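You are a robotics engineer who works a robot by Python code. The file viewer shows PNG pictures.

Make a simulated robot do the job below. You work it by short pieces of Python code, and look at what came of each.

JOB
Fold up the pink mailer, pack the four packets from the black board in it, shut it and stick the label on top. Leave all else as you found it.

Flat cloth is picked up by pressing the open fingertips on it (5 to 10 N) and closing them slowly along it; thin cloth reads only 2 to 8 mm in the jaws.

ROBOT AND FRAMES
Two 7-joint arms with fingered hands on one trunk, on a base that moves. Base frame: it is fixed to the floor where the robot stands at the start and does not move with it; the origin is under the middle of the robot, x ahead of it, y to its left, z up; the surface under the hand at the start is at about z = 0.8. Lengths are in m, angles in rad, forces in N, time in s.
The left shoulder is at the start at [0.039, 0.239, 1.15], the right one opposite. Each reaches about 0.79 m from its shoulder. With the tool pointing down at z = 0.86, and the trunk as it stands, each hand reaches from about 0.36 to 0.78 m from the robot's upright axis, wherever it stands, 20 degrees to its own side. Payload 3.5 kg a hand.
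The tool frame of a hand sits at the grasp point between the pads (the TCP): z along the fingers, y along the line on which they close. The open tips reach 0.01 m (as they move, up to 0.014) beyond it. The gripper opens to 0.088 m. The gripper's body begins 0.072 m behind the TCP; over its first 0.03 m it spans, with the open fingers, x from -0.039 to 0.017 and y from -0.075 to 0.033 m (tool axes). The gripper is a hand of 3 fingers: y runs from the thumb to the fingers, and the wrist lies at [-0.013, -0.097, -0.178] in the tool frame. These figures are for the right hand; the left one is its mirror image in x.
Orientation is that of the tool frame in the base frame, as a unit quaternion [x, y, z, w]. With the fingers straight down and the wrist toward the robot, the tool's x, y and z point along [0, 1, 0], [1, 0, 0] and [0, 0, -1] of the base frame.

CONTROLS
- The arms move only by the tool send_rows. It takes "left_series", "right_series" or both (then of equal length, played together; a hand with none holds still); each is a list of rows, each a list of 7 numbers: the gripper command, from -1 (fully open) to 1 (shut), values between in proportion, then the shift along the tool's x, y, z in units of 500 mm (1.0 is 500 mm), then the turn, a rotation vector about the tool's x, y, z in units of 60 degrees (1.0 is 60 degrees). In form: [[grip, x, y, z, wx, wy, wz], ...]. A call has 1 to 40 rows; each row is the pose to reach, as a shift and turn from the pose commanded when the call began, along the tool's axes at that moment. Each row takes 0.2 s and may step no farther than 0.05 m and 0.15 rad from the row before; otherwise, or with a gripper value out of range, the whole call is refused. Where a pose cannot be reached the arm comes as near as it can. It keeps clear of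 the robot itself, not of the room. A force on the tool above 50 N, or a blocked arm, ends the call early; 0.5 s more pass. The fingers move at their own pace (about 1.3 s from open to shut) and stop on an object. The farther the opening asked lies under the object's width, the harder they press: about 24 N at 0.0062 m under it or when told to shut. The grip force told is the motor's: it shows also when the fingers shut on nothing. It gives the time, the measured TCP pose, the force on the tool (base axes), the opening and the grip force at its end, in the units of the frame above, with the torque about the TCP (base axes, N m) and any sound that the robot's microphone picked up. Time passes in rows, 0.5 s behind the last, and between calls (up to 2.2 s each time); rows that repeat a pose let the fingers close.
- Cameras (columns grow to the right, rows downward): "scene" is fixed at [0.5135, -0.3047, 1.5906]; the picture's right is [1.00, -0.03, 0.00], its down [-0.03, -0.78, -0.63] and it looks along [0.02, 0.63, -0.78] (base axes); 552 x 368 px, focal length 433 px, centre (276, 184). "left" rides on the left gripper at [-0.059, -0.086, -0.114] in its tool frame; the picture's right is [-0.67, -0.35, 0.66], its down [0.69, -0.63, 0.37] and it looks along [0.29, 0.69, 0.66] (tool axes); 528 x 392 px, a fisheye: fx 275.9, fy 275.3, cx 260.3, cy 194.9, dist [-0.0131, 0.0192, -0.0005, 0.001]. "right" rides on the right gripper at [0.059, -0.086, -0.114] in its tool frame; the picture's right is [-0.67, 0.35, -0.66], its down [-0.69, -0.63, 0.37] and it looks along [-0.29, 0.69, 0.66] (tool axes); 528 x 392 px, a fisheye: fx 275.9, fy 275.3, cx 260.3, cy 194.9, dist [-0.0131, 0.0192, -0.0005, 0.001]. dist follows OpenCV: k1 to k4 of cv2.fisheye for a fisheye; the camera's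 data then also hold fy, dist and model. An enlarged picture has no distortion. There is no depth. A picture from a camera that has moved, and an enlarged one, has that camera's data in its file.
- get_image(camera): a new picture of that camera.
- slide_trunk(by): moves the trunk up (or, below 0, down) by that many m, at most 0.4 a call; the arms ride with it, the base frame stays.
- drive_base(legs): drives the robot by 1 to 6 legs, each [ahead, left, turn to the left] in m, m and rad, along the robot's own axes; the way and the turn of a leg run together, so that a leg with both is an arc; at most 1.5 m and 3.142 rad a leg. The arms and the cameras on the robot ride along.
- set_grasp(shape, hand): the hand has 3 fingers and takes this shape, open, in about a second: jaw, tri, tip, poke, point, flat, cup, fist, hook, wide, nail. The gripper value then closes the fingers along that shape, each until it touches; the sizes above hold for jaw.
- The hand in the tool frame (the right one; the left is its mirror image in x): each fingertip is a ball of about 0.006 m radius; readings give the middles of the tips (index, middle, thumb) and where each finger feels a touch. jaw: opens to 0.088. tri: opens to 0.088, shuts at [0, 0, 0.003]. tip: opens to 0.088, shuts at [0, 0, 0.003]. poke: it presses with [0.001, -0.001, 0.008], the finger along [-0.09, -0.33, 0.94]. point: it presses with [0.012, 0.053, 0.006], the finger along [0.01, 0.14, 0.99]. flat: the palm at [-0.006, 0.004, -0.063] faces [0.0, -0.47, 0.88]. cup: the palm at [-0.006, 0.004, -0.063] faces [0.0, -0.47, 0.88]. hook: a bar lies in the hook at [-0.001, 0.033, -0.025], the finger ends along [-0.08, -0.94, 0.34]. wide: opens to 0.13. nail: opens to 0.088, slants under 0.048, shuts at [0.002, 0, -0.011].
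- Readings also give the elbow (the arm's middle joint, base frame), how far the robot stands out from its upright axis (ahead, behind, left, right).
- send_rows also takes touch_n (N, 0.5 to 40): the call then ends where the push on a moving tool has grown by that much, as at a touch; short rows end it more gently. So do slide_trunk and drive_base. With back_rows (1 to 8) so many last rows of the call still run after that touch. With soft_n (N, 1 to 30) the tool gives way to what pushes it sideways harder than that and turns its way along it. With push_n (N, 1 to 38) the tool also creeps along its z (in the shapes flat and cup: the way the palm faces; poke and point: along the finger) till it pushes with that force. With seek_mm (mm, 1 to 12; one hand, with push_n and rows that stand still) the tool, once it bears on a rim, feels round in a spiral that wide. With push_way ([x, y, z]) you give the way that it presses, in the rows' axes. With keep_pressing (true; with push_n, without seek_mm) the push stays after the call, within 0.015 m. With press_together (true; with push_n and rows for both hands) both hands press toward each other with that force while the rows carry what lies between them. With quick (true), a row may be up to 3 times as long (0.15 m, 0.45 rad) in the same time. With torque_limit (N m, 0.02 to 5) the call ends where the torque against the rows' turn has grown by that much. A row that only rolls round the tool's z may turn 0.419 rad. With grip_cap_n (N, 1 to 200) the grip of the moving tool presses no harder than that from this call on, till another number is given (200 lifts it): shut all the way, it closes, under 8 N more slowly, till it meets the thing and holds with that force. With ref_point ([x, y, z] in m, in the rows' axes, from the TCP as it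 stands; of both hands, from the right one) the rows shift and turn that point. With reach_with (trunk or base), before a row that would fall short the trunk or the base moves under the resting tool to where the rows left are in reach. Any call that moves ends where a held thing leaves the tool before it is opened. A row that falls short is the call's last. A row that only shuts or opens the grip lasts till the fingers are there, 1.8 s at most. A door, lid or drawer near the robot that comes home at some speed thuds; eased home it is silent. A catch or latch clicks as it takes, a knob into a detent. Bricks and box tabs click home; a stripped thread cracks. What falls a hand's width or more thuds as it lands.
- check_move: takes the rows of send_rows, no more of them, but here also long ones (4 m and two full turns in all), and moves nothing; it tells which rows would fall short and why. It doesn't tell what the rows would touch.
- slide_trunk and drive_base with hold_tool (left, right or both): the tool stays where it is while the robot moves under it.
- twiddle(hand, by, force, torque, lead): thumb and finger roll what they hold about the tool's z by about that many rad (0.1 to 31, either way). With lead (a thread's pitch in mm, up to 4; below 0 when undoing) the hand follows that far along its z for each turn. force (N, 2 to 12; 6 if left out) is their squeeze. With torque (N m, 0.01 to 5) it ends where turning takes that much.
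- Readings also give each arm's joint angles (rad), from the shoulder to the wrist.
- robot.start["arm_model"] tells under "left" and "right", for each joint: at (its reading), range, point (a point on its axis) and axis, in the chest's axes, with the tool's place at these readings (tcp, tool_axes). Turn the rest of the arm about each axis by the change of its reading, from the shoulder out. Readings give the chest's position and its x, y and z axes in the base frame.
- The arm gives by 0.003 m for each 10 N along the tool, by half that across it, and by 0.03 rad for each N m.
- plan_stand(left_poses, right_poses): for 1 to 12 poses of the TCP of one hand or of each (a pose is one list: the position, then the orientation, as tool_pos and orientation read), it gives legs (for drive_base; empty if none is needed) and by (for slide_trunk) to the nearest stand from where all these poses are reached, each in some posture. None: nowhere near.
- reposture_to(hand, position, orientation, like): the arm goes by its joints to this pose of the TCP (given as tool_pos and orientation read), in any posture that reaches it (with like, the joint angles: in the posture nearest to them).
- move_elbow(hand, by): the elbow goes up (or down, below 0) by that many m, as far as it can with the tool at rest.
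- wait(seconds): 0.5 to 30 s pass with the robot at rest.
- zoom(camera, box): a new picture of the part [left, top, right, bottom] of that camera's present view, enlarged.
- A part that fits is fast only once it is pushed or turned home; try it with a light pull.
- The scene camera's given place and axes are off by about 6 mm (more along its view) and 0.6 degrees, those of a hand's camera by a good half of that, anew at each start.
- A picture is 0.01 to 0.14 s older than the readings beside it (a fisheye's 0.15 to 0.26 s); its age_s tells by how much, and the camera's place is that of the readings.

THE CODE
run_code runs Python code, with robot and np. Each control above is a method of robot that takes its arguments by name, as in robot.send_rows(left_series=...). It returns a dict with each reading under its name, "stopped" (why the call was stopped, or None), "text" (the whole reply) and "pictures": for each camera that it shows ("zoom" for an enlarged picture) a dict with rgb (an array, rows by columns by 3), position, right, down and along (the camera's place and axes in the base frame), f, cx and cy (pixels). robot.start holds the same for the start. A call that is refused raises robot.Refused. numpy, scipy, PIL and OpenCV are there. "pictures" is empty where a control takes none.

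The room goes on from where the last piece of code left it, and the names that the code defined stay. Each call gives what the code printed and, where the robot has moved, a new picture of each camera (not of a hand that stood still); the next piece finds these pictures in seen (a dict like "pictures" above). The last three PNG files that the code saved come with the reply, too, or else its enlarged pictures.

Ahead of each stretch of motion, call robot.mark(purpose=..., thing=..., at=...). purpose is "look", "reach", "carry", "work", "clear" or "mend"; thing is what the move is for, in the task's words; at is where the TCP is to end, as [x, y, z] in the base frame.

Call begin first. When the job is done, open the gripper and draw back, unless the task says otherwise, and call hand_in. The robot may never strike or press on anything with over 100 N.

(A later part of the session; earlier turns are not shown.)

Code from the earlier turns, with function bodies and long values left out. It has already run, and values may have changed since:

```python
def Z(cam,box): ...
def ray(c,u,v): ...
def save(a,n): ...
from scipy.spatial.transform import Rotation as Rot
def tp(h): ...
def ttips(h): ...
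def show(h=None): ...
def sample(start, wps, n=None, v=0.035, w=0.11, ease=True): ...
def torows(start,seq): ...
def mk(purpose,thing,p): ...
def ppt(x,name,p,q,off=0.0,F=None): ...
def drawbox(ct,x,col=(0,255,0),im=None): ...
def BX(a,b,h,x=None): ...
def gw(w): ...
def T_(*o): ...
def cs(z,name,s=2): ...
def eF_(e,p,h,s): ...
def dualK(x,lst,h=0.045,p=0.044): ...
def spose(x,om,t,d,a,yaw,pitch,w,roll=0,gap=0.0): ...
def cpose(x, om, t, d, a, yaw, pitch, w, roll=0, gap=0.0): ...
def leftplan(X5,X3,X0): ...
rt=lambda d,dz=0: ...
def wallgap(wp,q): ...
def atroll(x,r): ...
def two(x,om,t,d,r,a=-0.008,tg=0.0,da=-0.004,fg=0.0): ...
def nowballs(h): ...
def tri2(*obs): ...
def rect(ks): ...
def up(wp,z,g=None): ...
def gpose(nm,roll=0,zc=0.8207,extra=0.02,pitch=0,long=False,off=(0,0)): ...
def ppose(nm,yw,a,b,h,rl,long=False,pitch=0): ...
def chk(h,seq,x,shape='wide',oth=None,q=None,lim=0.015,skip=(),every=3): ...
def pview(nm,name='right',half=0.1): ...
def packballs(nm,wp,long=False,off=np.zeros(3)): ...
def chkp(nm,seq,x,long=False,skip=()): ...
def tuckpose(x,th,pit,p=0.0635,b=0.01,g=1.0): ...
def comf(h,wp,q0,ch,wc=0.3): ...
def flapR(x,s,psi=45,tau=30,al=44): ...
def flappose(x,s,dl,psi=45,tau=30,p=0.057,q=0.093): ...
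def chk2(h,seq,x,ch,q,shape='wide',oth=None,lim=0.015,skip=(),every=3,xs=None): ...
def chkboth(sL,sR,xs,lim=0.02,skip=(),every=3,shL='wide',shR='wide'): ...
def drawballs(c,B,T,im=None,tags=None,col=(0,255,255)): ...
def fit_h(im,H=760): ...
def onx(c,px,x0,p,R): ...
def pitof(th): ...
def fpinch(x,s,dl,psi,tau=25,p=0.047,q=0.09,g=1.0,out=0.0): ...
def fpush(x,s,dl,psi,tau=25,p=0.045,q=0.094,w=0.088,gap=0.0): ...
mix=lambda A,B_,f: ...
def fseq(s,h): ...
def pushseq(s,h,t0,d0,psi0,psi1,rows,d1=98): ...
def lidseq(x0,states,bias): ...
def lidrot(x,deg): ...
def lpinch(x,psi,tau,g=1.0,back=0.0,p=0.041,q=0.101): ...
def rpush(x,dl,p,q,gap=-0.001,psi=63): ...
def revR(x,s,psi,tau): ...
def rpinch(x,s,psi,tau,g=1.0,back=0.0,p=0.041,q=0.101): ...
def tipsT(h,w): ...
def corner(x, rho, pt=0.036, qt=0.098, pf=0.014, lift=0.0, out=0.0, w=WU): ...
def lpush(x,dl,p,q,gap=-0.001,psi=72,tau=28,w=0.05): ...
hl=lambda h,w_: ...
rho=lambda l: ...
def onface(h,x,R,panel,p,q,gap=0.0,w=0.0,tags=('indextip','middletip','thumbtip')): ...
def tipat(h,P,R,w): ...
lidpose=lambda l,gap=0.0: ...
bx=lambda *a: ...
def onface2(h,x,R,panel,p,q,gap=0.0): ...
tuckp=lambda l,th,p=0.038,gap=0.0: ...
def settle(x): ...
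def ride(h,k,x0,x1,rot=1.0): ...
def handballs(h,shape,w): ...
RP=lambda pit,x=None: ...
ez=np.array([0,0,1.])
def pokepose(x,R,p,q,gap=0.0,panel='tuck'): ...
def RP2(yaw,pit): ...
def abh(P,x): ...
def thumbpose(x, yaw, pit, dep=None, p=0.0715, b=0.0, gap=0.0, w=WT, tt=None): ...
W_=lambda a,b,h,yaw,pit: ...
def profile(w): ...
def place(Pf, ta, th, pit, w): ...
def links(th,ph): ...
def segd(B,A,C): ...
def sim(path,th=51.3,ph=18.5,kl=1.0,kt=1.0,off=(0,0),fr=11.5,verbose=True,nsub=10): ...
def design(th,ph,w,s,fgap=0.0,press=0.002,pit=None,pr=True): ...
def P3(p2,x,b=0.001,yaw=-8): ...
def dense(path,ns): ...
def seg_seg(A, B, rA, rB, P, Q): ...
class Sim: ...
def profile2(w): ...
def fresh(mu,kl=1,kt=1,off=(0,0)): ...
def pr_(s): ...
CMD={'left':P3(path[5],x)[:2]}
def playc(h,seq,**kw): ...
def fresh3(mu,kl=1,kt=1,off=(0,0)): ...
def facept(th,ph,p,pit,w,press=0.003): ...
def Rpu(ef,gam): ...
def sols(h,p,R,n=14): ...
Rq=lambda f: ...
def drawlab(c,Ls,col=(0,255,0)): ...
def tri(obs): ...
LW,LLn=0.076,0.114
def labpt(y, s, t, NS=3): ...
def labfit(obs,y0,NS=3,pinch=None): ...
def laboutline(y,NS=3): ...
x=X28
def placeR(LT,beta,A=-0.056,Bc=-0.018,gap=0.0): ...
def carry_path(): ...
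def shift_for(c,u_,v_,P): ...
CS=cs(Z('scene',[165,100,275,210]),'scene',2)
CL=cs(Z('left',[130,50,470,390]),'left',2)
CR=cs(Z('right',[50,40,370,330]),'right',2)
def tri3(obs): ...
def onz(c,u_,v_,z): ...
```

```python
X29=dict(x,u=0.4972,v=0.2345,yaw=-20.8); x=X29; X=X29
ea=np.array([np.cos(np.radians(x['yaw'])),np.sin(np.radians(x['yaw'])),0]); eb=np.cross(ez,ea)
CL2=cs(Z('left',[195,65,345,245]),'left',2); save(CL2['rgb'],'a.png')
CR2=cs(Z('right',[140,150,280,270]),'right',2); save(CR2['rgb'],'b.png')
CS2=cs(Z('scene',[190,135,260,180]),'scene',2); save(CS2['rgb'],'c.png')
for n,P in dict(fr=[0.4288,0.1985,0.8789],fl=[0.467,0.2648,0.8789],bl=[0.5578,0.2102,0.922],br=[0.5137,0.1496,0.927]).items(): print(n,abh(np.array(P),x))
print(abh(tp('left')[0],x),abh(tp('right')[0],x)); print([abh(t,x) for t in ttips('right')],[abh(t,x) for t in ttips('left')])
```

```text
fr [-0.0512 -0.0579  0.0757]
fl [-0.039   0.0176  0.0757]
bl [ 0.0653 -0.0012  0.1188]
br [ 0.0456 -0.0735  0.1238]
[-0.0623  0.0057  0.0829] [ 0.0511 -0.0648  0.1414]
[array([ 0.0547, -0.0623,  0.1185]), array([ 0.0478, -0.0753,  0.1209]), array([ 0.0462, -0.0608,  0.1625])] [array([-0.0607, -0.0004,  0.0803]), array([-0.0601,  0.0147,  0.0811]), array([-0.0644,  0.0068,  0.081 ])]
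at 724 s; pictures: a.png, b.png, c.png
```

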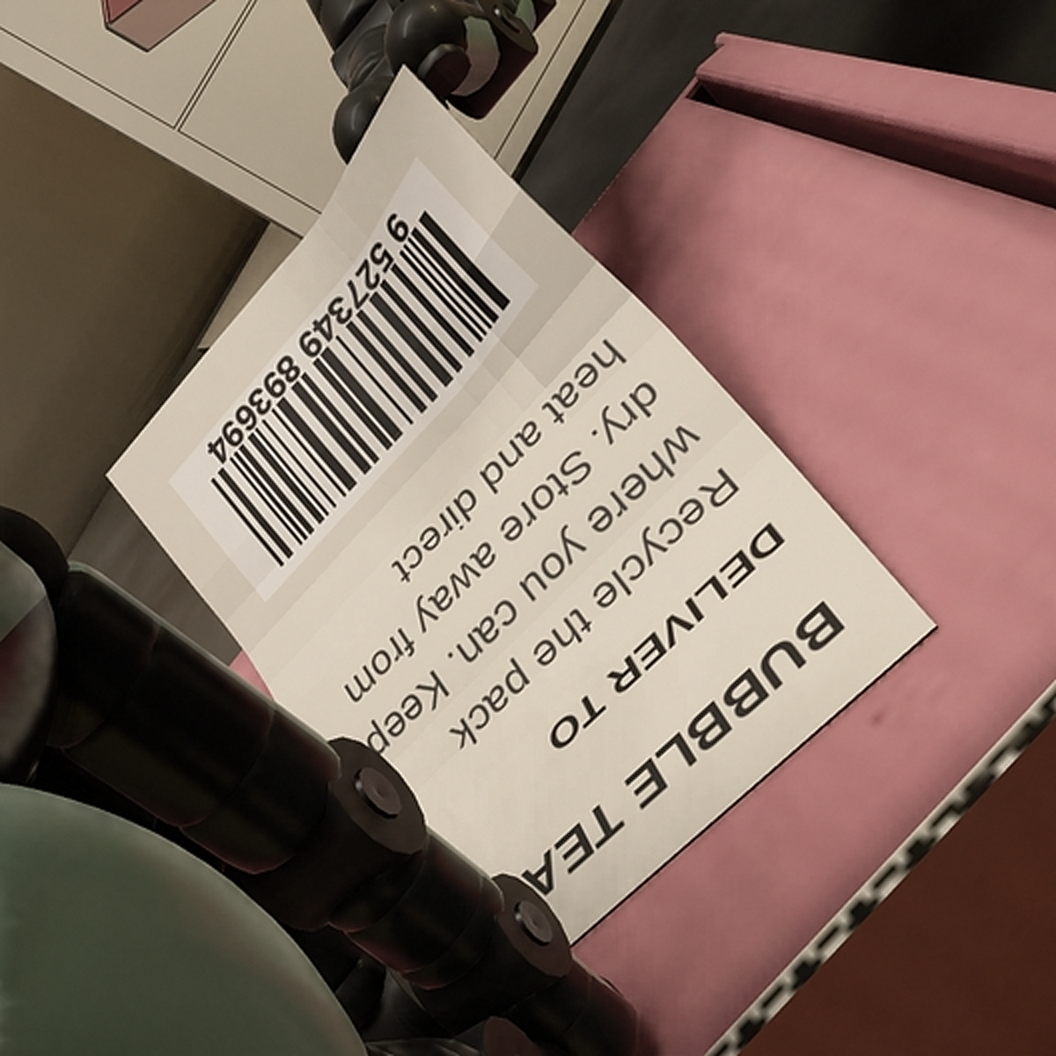

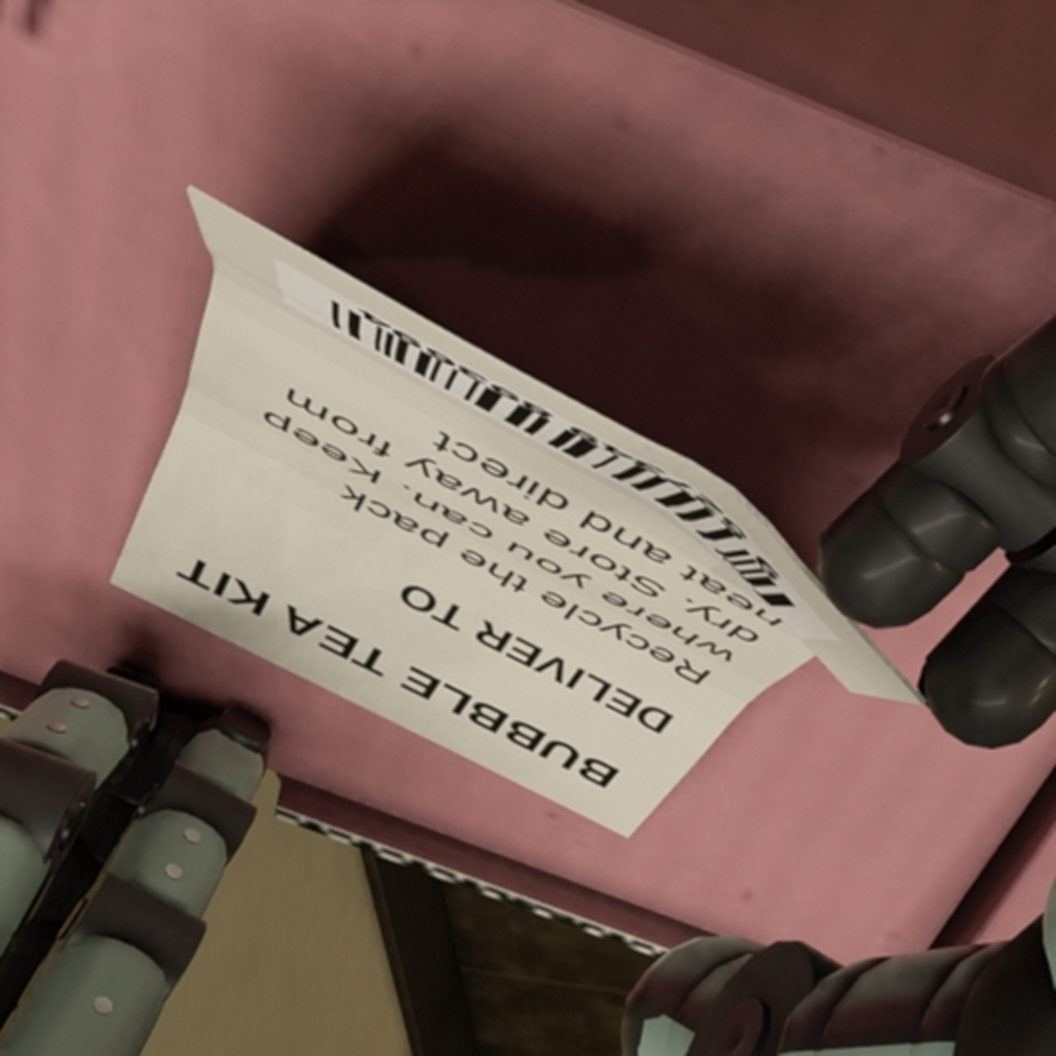

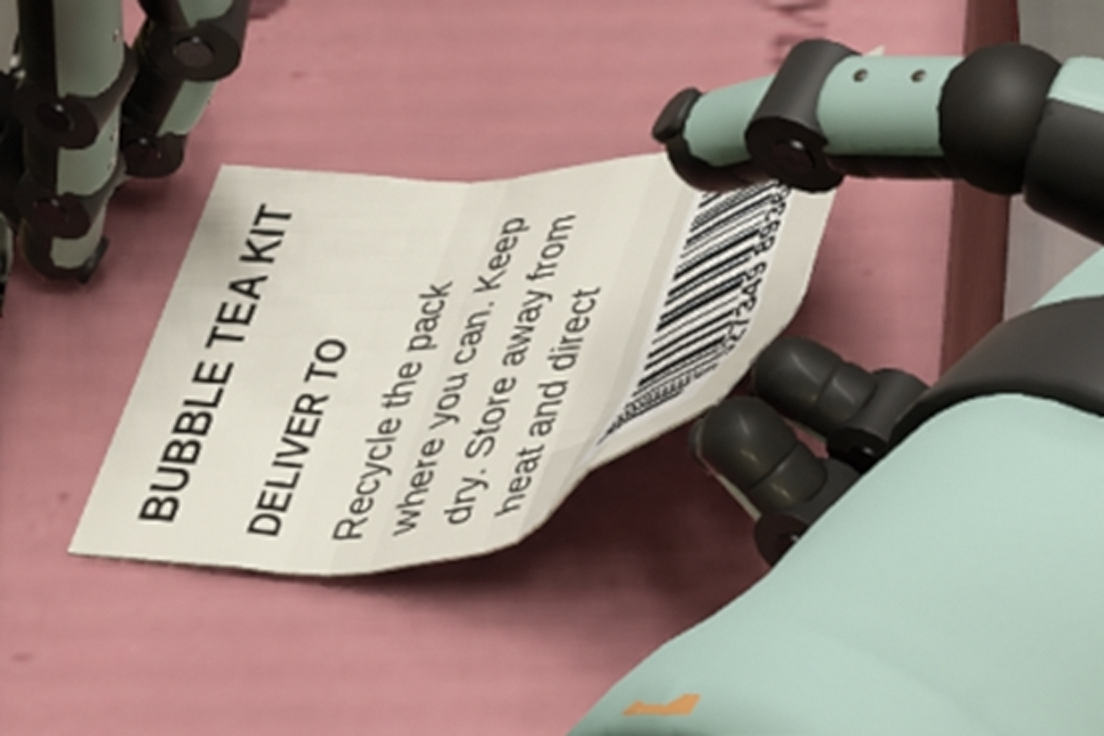

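```python
PT={}
for n,o in dict(fr=[(CL2,937,627),(CR2,628,837),(CS2,68,552)],fl=[(CR2,110,582),(CS2,222,164)],
  k1l=[(CR2,186,400),(CS2,470,183)],k2l=[(CR2,213,258),(CL2,243,640)],bl=[(CL2,106,475),(CR2,189,186),(CS2,882,46)],
  kb=[(CL2,312,232),(CR2,720,475),(CS2,797,312)],br=[(CL2,404,64),(CR2,928,706)],k1r=[(CR2,750,700),(CS2,335,575)],k2r=[(CL2,625,282),(CS2,530,535)],k3r=[(CL2,520,183),(CR2,850,692),(CS2,590,470)]).items():
    P,e=tri3(o); PT[n]=P; print(n,abh(P,x),e)
d=lambda a,b:round(float(np.linalg.norm(PT[a]-PT[b])),4)
print('left',d('fl','k1l'),d('k1l','k2l'),d('k2l','bl'),'right',d('fr','k1r'),d('k1r','k2r'),d('k2r','k3r'),d('k3r','br'),'back',d('bl','kb'),d('kb','br'),'front',d('fl','fr'))
SH=cs(Z('scene',[385,240,515,345]),'scene',2); save(SH['rgb'],'a.png')
SH=cs(Z('left',[225,25,305,95]),'left',2); save(SH['rgb'],'b.png')
```

```text
fr [-0.0514 -0.0581  0.0759] [1.1, 0.6, 1.0]
fl [-0.0386  0.0174  0.0759] [0.6, 0.6]
k1l [-0.0013  0.0116  0.0777] [1.3, 1.3]
k2l [0.038  0.0035 0.0949] [0.9, 0.9]
bl [ 0.0627 -0.0008  0.1186] [1.1, 1.8, 2.0]
kb [ 0.0538 -0.0494  0.1177] [1.3, 1.9, 1.5]
br [ 0.0455 -0.0738  0.1245] [1.1, 1.1]
k1r [-0.0129 -0.0639  0.079 ] [0.5, 0.5]
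k2r [ 0.0154 -0.0702  0.0943] [0.9, 0.9]
k3r [ 0.0258 -0.0704  0.1087] [1.5, 1.5, 0.7]
left 0.0378 0.0436 0.0345 right 0.039 0.0328 0.0177 0.0254 back 0.0494 0.0267 front 0.0766
at 724 s; pictures: a.png, b.png
```

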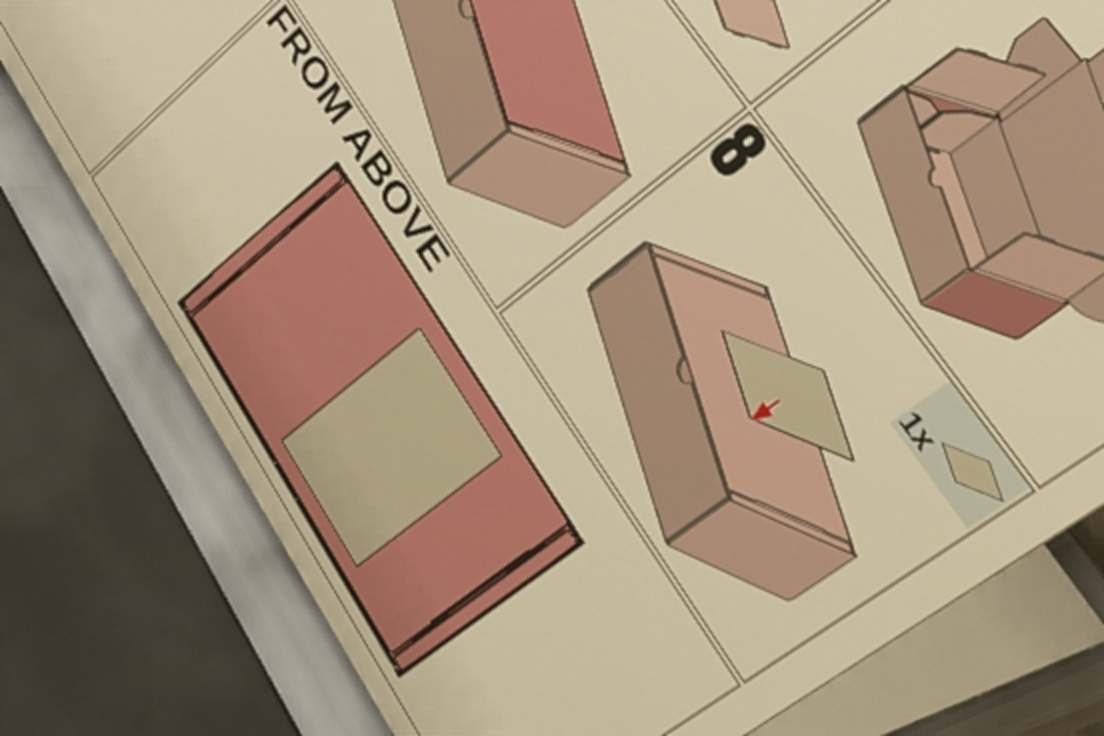

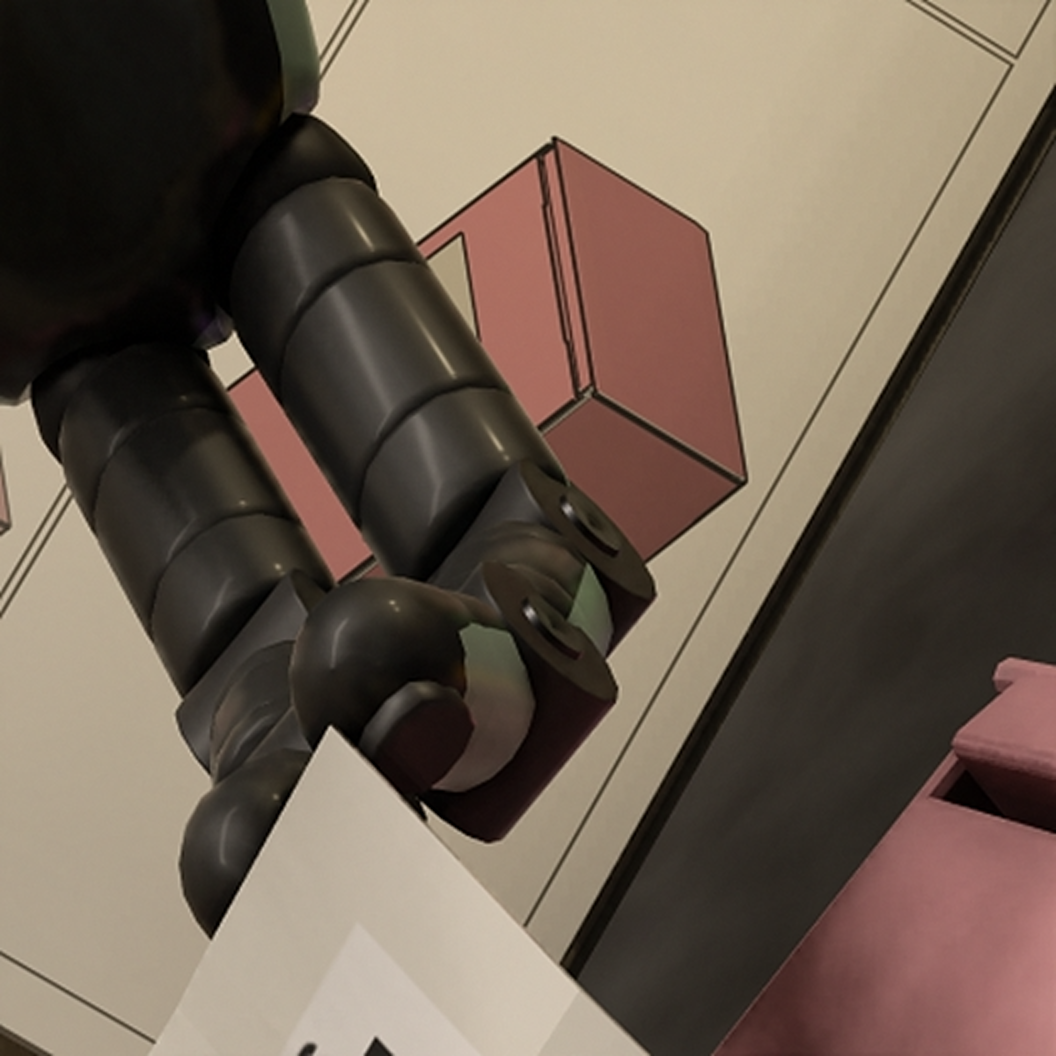

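```python
p0,R0=CMD['right']
Rg=Rot.from_euler('z',-9,degrees=True).as_matrix()@R0
pin=BX(0.043,-0.054,0.1135,x)
def tcp_for(pad,R,w): return pad-R@np.array([0,w/2,0.002])      # lower pads at 'pad'
pad0=p0+R0@np.array([0,0.016,0.002]); print(abh(pad0,x))
g1=(tcp_for(BX(0.045,-0.060,0.122,x),mix(R0,Rg,0.5) if False else Rot.from_euler('z',-4.5,degrees=True).as_matrix()@R0,0.030),Rot.from_euler('z',-4.5,degrees=True).as_matrix()@R0,gw(0.030))
g2=(tcp_for(pin,Rg,0.022),Rg,gw(0.022))
g3=(tcp_for(pin,Rg,0.0),Rg,1.0)
sq=sample((p0,R0,gw(0.03)),[g1,g2],n=4,ease=False)
q=chk('right',sq+[g3],x,'wide',nowballs('left'),lim=0.012,every=1)
print(robot.check_move(right_series=torows(CMD['right'],sq+[g3]))['text'])
# peel path
pk=[(tcp_for(BX(a,b,h,x),Rg,0),Rg,1.0) for a,b,h in [(0.030,-0.052,0.132),(0.015,-0.050,0.148),(0.005,-0.048,0.170),(0.015,-0.048,0.19)]]
q=chk('right',pk,x,'wide',nowballs('left'),q=q,lim=0.02,every=1)
print(robot.check_move(right_series=torows(CMD['right'],sq+[g3]+pk))['text'])
```

```text
[ 0.0499 -0.0667  0.1254]
0 0.0 [ 0.7  0.4 -0.3  1.   2.  -2.1  2.2] [ 0.38 -0.11  1.1 ] []
1 0.0 [ 0.7  0.3 -0.3  1.   1.9 -2.1  2.2] [ 0.37 -0.11  1.1 ] []
2 0.0 [ 0.7  0.3 -0.3  1.   1.9 -2.   2.2] [ 0.37 -0.11  1.1 ] []
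3 0.0 [ 0.6  0.3 -0.3  1.   1.9 -2.   2.2] [ 0.36 -0.11  1.09] []
4 0.0 [ 0.6  0.3 -0.3  1.   1.8 -2.   2.2] [ 0.36 -0.11  1.09] [(10, 'index', 'lid'), (11, 'middle', 'lid'), (12, 'index', 'B')]
every row is in reach
right fingertips at the last pose, as now bent (base frame): [[0.446, 0.322, 0.895], [0.438, 0.31, 0.896], [0.44, 0.325, 0.938]]
0 0.0 [ 0.6  0.3 -0.3  1.1  1.9 -2.   2.3] [ 0.36 -0.12  1.09] []
1 0.0 [ 0.6  0.4 -0.3  1.2  1.9 -2.   2.4] [ 0.35 -0.12  1.08] []
2 0.0 [ 0.6  0.4 -0.4  1.3  2.  -2.   2.5] [ 0.36 -0.13  1.08] []
3 0.0 [ 0.6  0.4 -0.4  1.3  2.  -2.1  2.6] [ 0.37 -0.13  1.09] []
every row is in reach
right fingertips at the last pose, as now bent (base frame): [[0.419, 0.329, 0.972], [0.41, 0.318, 0.973], [0.412, 0.333, 1.014]]
at 724 s; pictures: scene
```

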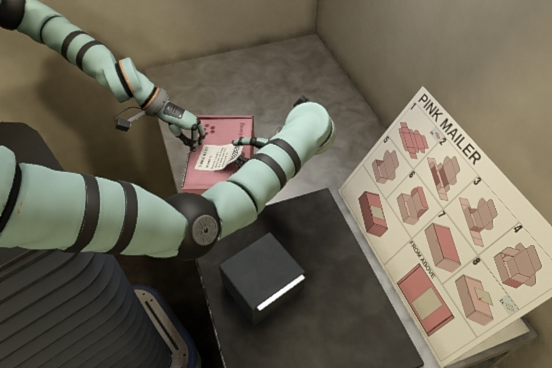

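```python
mk('mend','the label',g2[0])
r=playc('right',sq); show('left')
CL2=cs(Z('left',[175,65,355,245]),'left',2); save(CL2['rgb'],'a.png')
CR2=cs(Z('right',[130,150,320,320]),'right',2); save(CR2['rgb'],'b.png')
CS2=cs(Z('scene',[190,135,260,180]),'scene',2); save(CS2['rgb'],'c.png')
```

```text
right p [0.5201 0.1706 0.9284] y [ 0.046 -0.206 -0.977] z [-0.583  0.789 -0.194] F [-0.4  0.   0. ] w 0.0226 gf 0.0 elb [ 0.361 -0.108  1.089] q [ 0.64  0.34 -0.32  1.04  1.89 -1.98  2.26]
t 725.1 stopped None chest z 1.3076
   touch None [] [[0.0049, 0.0159, 0.0031], [-0.0086, 0.017, 0.0031], [0.0002, -0.017, 0.0022]] [0.04, -0.04, 0.0] cmd-meas [-0.0013 -0.0012 -0.0006]
left p [0.4409 0.2621 0.8861] y [ 0.88  -0.455  0.137] z [ 0.121 -0.064 -0.991] F [-0.7 -0.5  3.7] w 0.0 gf 9.7 elb [0.155 0.533 1.139] q [ 0.8   0.62 -1.34  1.7   0.59 -0.76  0.96]
t 725.1 stopped None chest z 1.3076
at 725 s; pictures: scene, right, a.png, b.png, c.png
```

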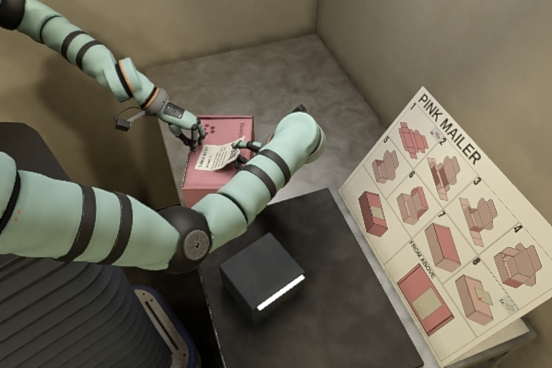

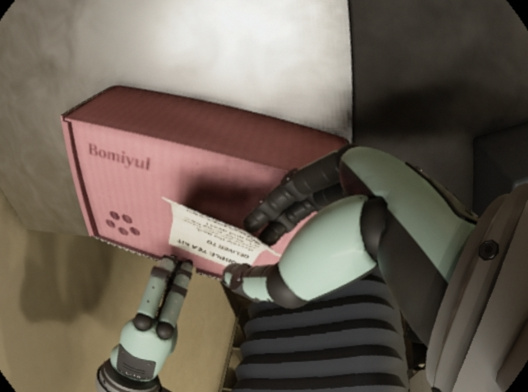

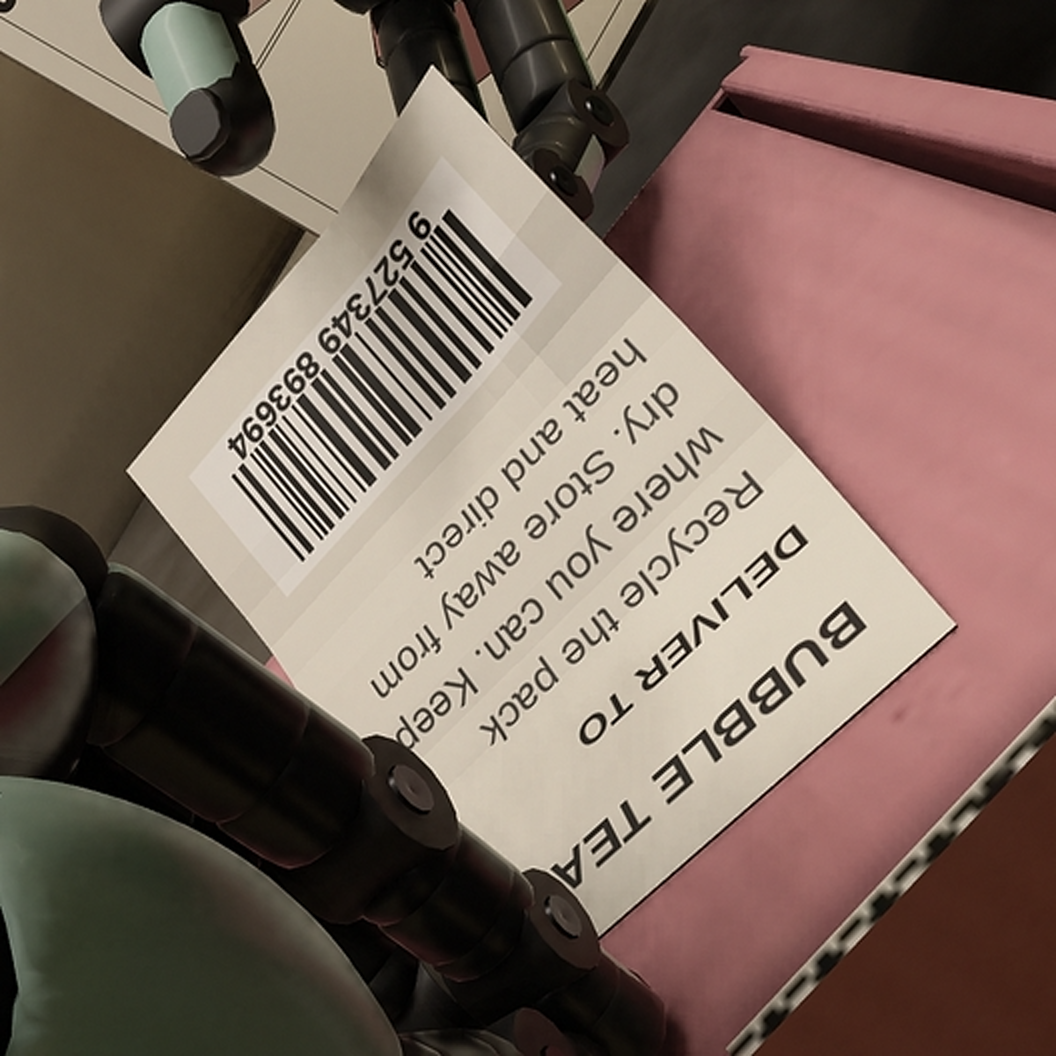

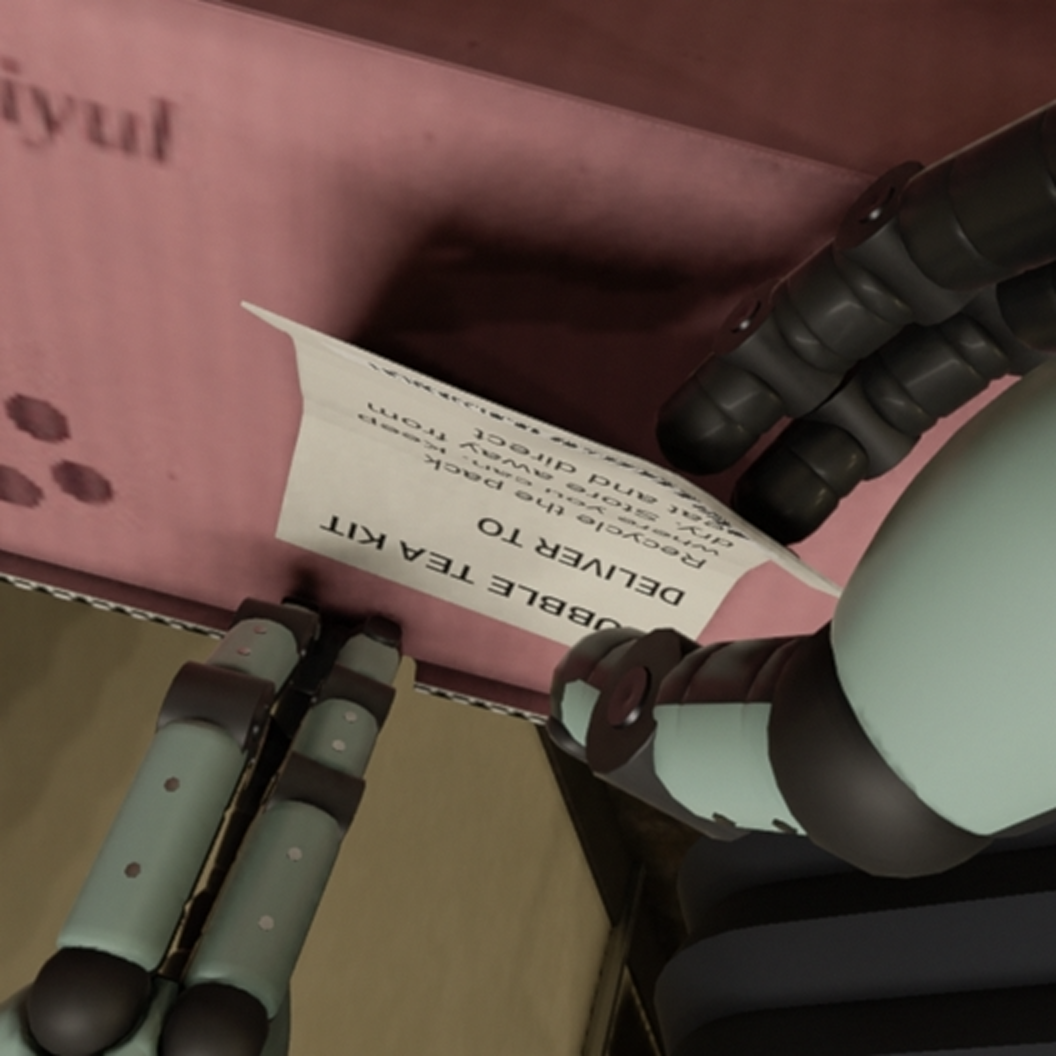

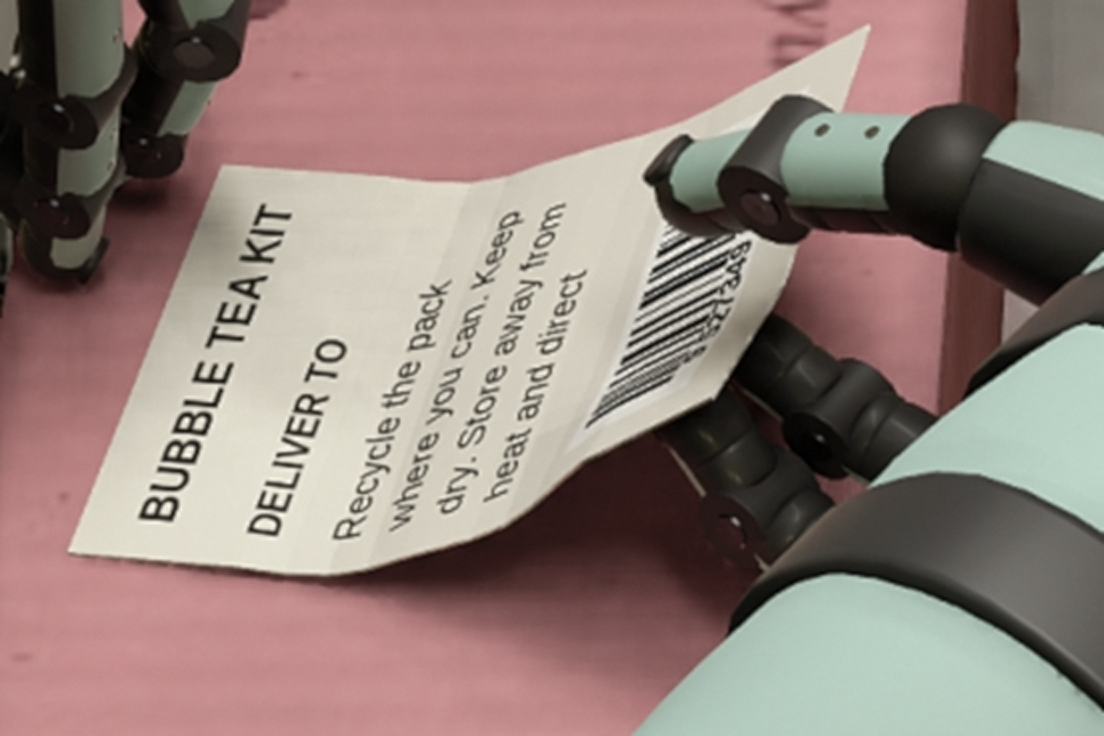

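```python
pin=BX(0.040,-0.053,0.1135,x)
g3=(tcp_for(pin,Rg,0.0),Rg,1.0)
gm=(tcp_for(BX(0.041,-0.053,0.1135,x),Rg,0.010),Rg,gw(0.010))
mk('mend','the label',g3[0])
r=playc('right',[gm,g3,g3],grip_cap_n=10); show('left')
CL2=cs(Z('left',[175,65,355,245]),'left',2); save(CL2['rgb'],'a.png')
CR2=cs(Z('right',[130,150,320,320]),'right',2); save(CR2['rgb'],'b.png')
CS2=cs(Z('scene',[190,135,260,180]),'scene',2); save(CS2['rgb'],'c.png')
```

```text
right p [0.5178 0.1696 0.9174] y [ 0.046 -0.206 -0.977] z [-0.583  0.789 -0.194] F [-0.6  0.6 -0.2] w 0.0 gf 10.0 elb [ 0.36  -0.107  1.092] q [ 0.63  0.33 -0.32  1.01  1.86 -1.96  2.22]
t 726.3 stopped None chest z 1.3076
   touch [[0.0052, 0.0001, 0.0046], [-0.0104, 0.0012, 0.0049], [-0.0003, -0.0001, 0.0014]] [] [[0.0048, 0.0043, 0.0045], [-0.0086, 0.0055, 0.0045], [-0.0002, -0.0059, 0.0028]] [0.0, -0.06, -0.02] cmd-meas [-0.0008 -0.0004 -0.0003]
left p [0.4408 0.2621 0.8861] y [ 0.88  -0.455  0.137] z [ 0.121 -0.064 -0.991] F [-0.2  0.6  3.2] w 0.0 gf 9.4 elb [0.155 0.533 1.139] q [ 0.8   0.62 -1.34  1.7   0.59 -0.76  0.96]
t 726.3 stopped None chest z 1.3076
at 726 s; pictures: scene, right, a.png, b.png, c.png
```

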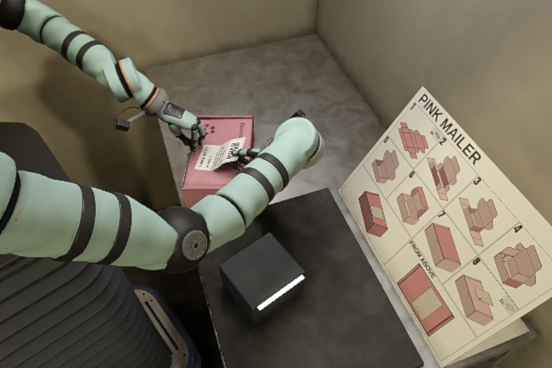

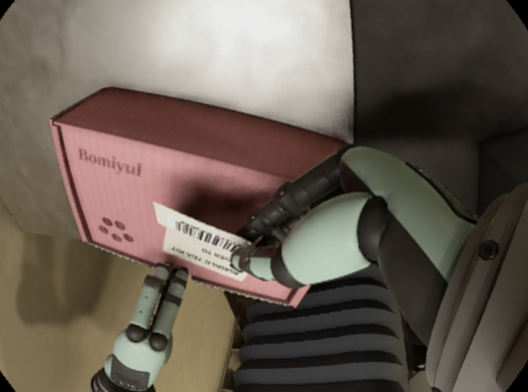

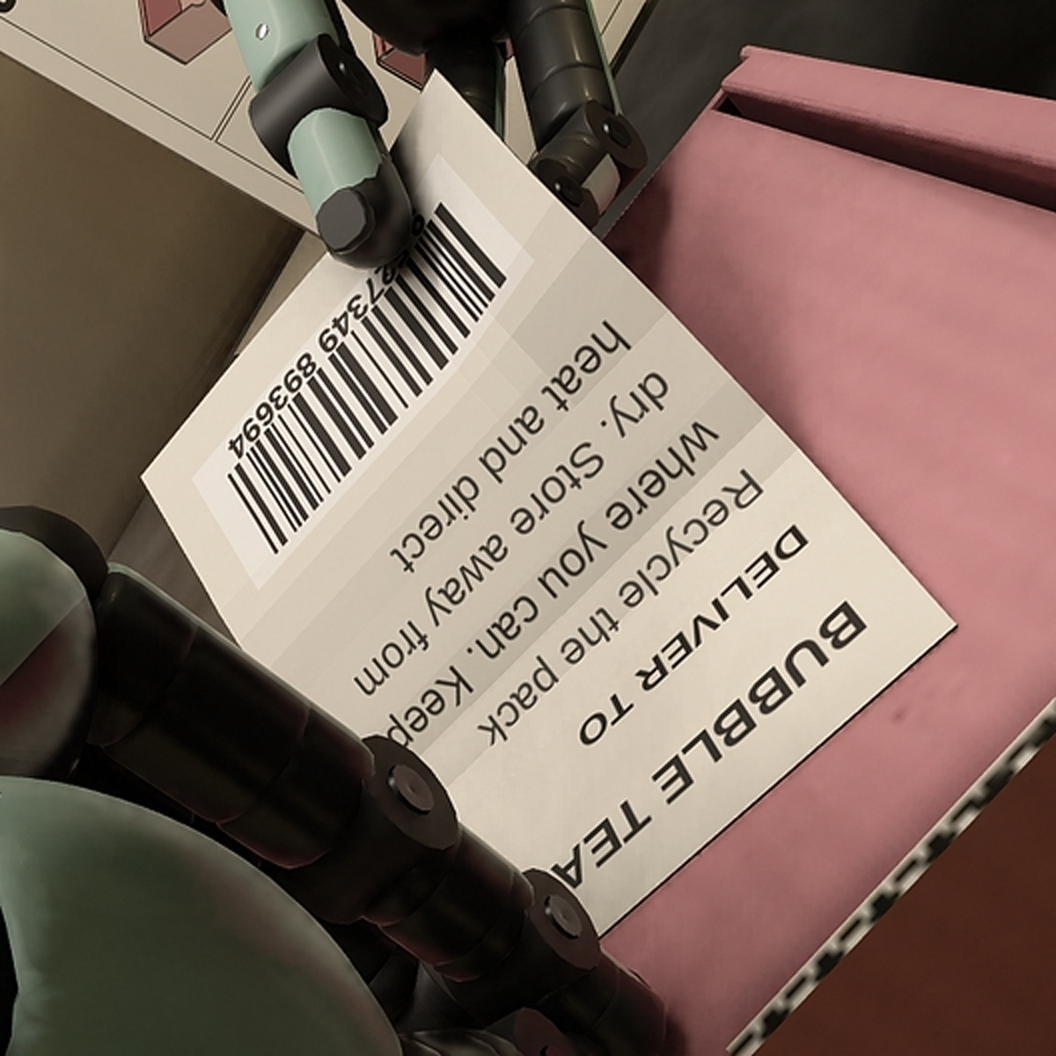

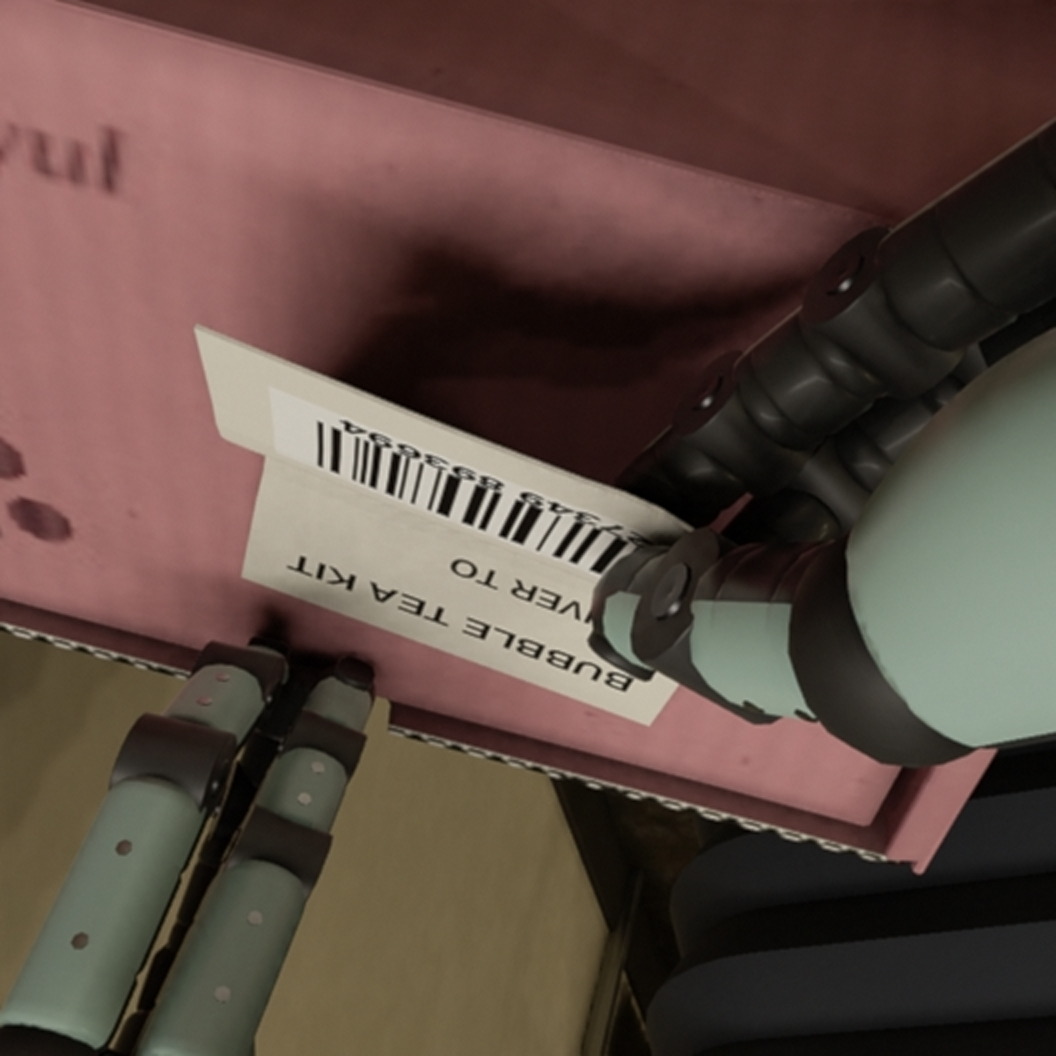

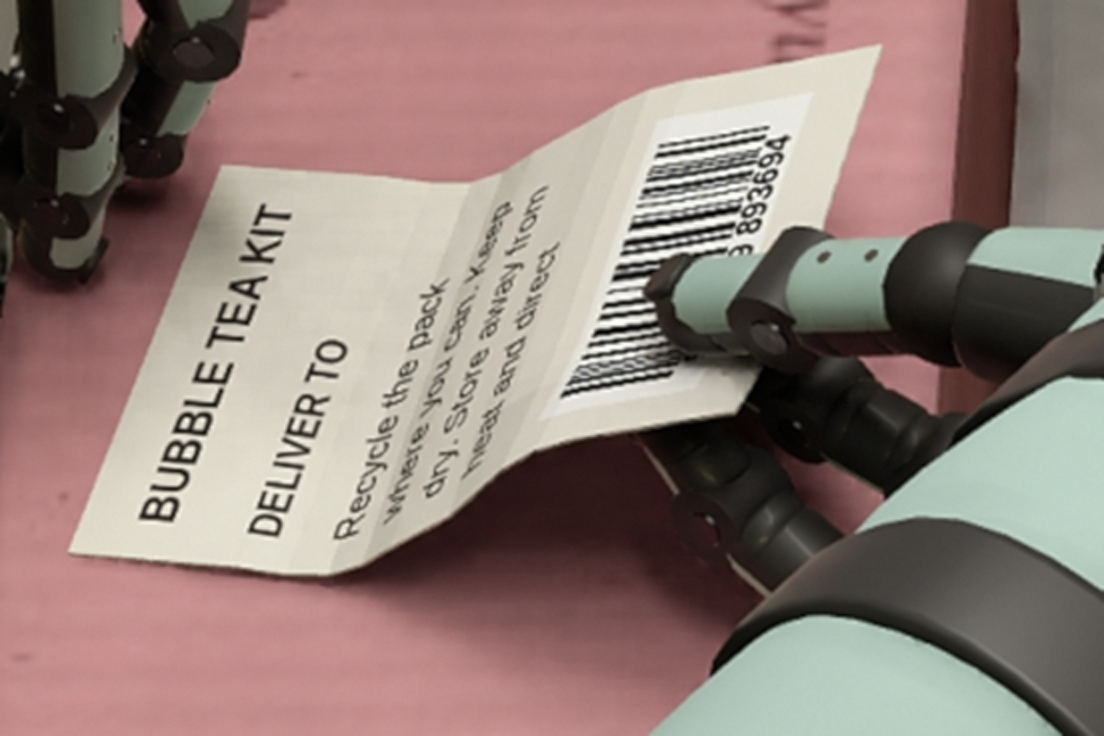

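```python
wp=[(tcp_for(BX(a,b,h,x),Rg,0),Rg,1.0) for a,b,h in [(0.033,-0.052,0.123),(0.028,-0.051,0.129),(0.026,-0.051,0.132),(0.0245,-0.0505,0.135),(0.023,-0.050,0.138),(0.022,-0.050,0.141),(0.021,-0.050,0.144)]]
mk('mend','the label',wp[-1][0])
r=playc('right',wp,touch_n=4); show('left'); print(r['text'][:200]); print(abh(tp('right')[0],x))
CL2=cs(Z('left',[150,40,400,290]),'left',2); save(drawbox(CL2,x),'a.png')
CR2=cs(Z('right',[60,100,340,340]),'right',2); save(drawbox(CR2,x),'b.png')
CS2=cs(Z('scene',[175,115,265,200]),'scene',2); save(drawbox(CS2,x),'c.png')
```

```text
right p [0.5013 0.1804 0.9473] y [ 0.045 -0.206 -0.977] z [-0.581  0.791 -0.194] F [ 0.1  0.2 -0.8] w 0.0 gf 10.0 elb [ 0.358 -0.121  1.086] q [ 0.6   0.36 -0.36  1.2   1.92 -2.    2.38]
t 728.4 stopped None chest z 1.307
   touch [[0.0041, -0.0003, 0.0037], [-0.0095, 0.0007, 0.0032], [0.0004, 0.0002, 0.0017]] [] [[0.0037, 0.0045, 0.0032], [-0.009, 0.0049, 0.0026], [-0.0012, -0.0041, 0.0025]] [-0.02, -0.02, -0.01] cmd-meas [-0.0011 -0.0016  0.0003]
left p [0.441  0.2619 0.886 ] y [ 0.88  -0.455  0.135] z [ 0.119 -0.063 -0.991] F [-1.9  0.8  5.2] w 0.0 gf 9.5 elb [0.156 0.53  1.137] q [ 0.8   0.62 -1.34  1.7   0.59 -0.76  0.96]
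t 728.4 stopped None chest z 1.307
time: 728.4
left_tool_pos: [0.3391, 0.3848, 0.886]
left_orientation: [0.761, 0.645, 0.043, 0.052]
left_force: [-2.1, 0.2, 5.2]
left_still pressing with: 4
left_moment: [0.02, 0.05, 0.02]
left_grip_wid
[ 0.0231 -0.0492  0.1441]
at 728 s; pictures: scene, right, a.png, b.png, c.png
```

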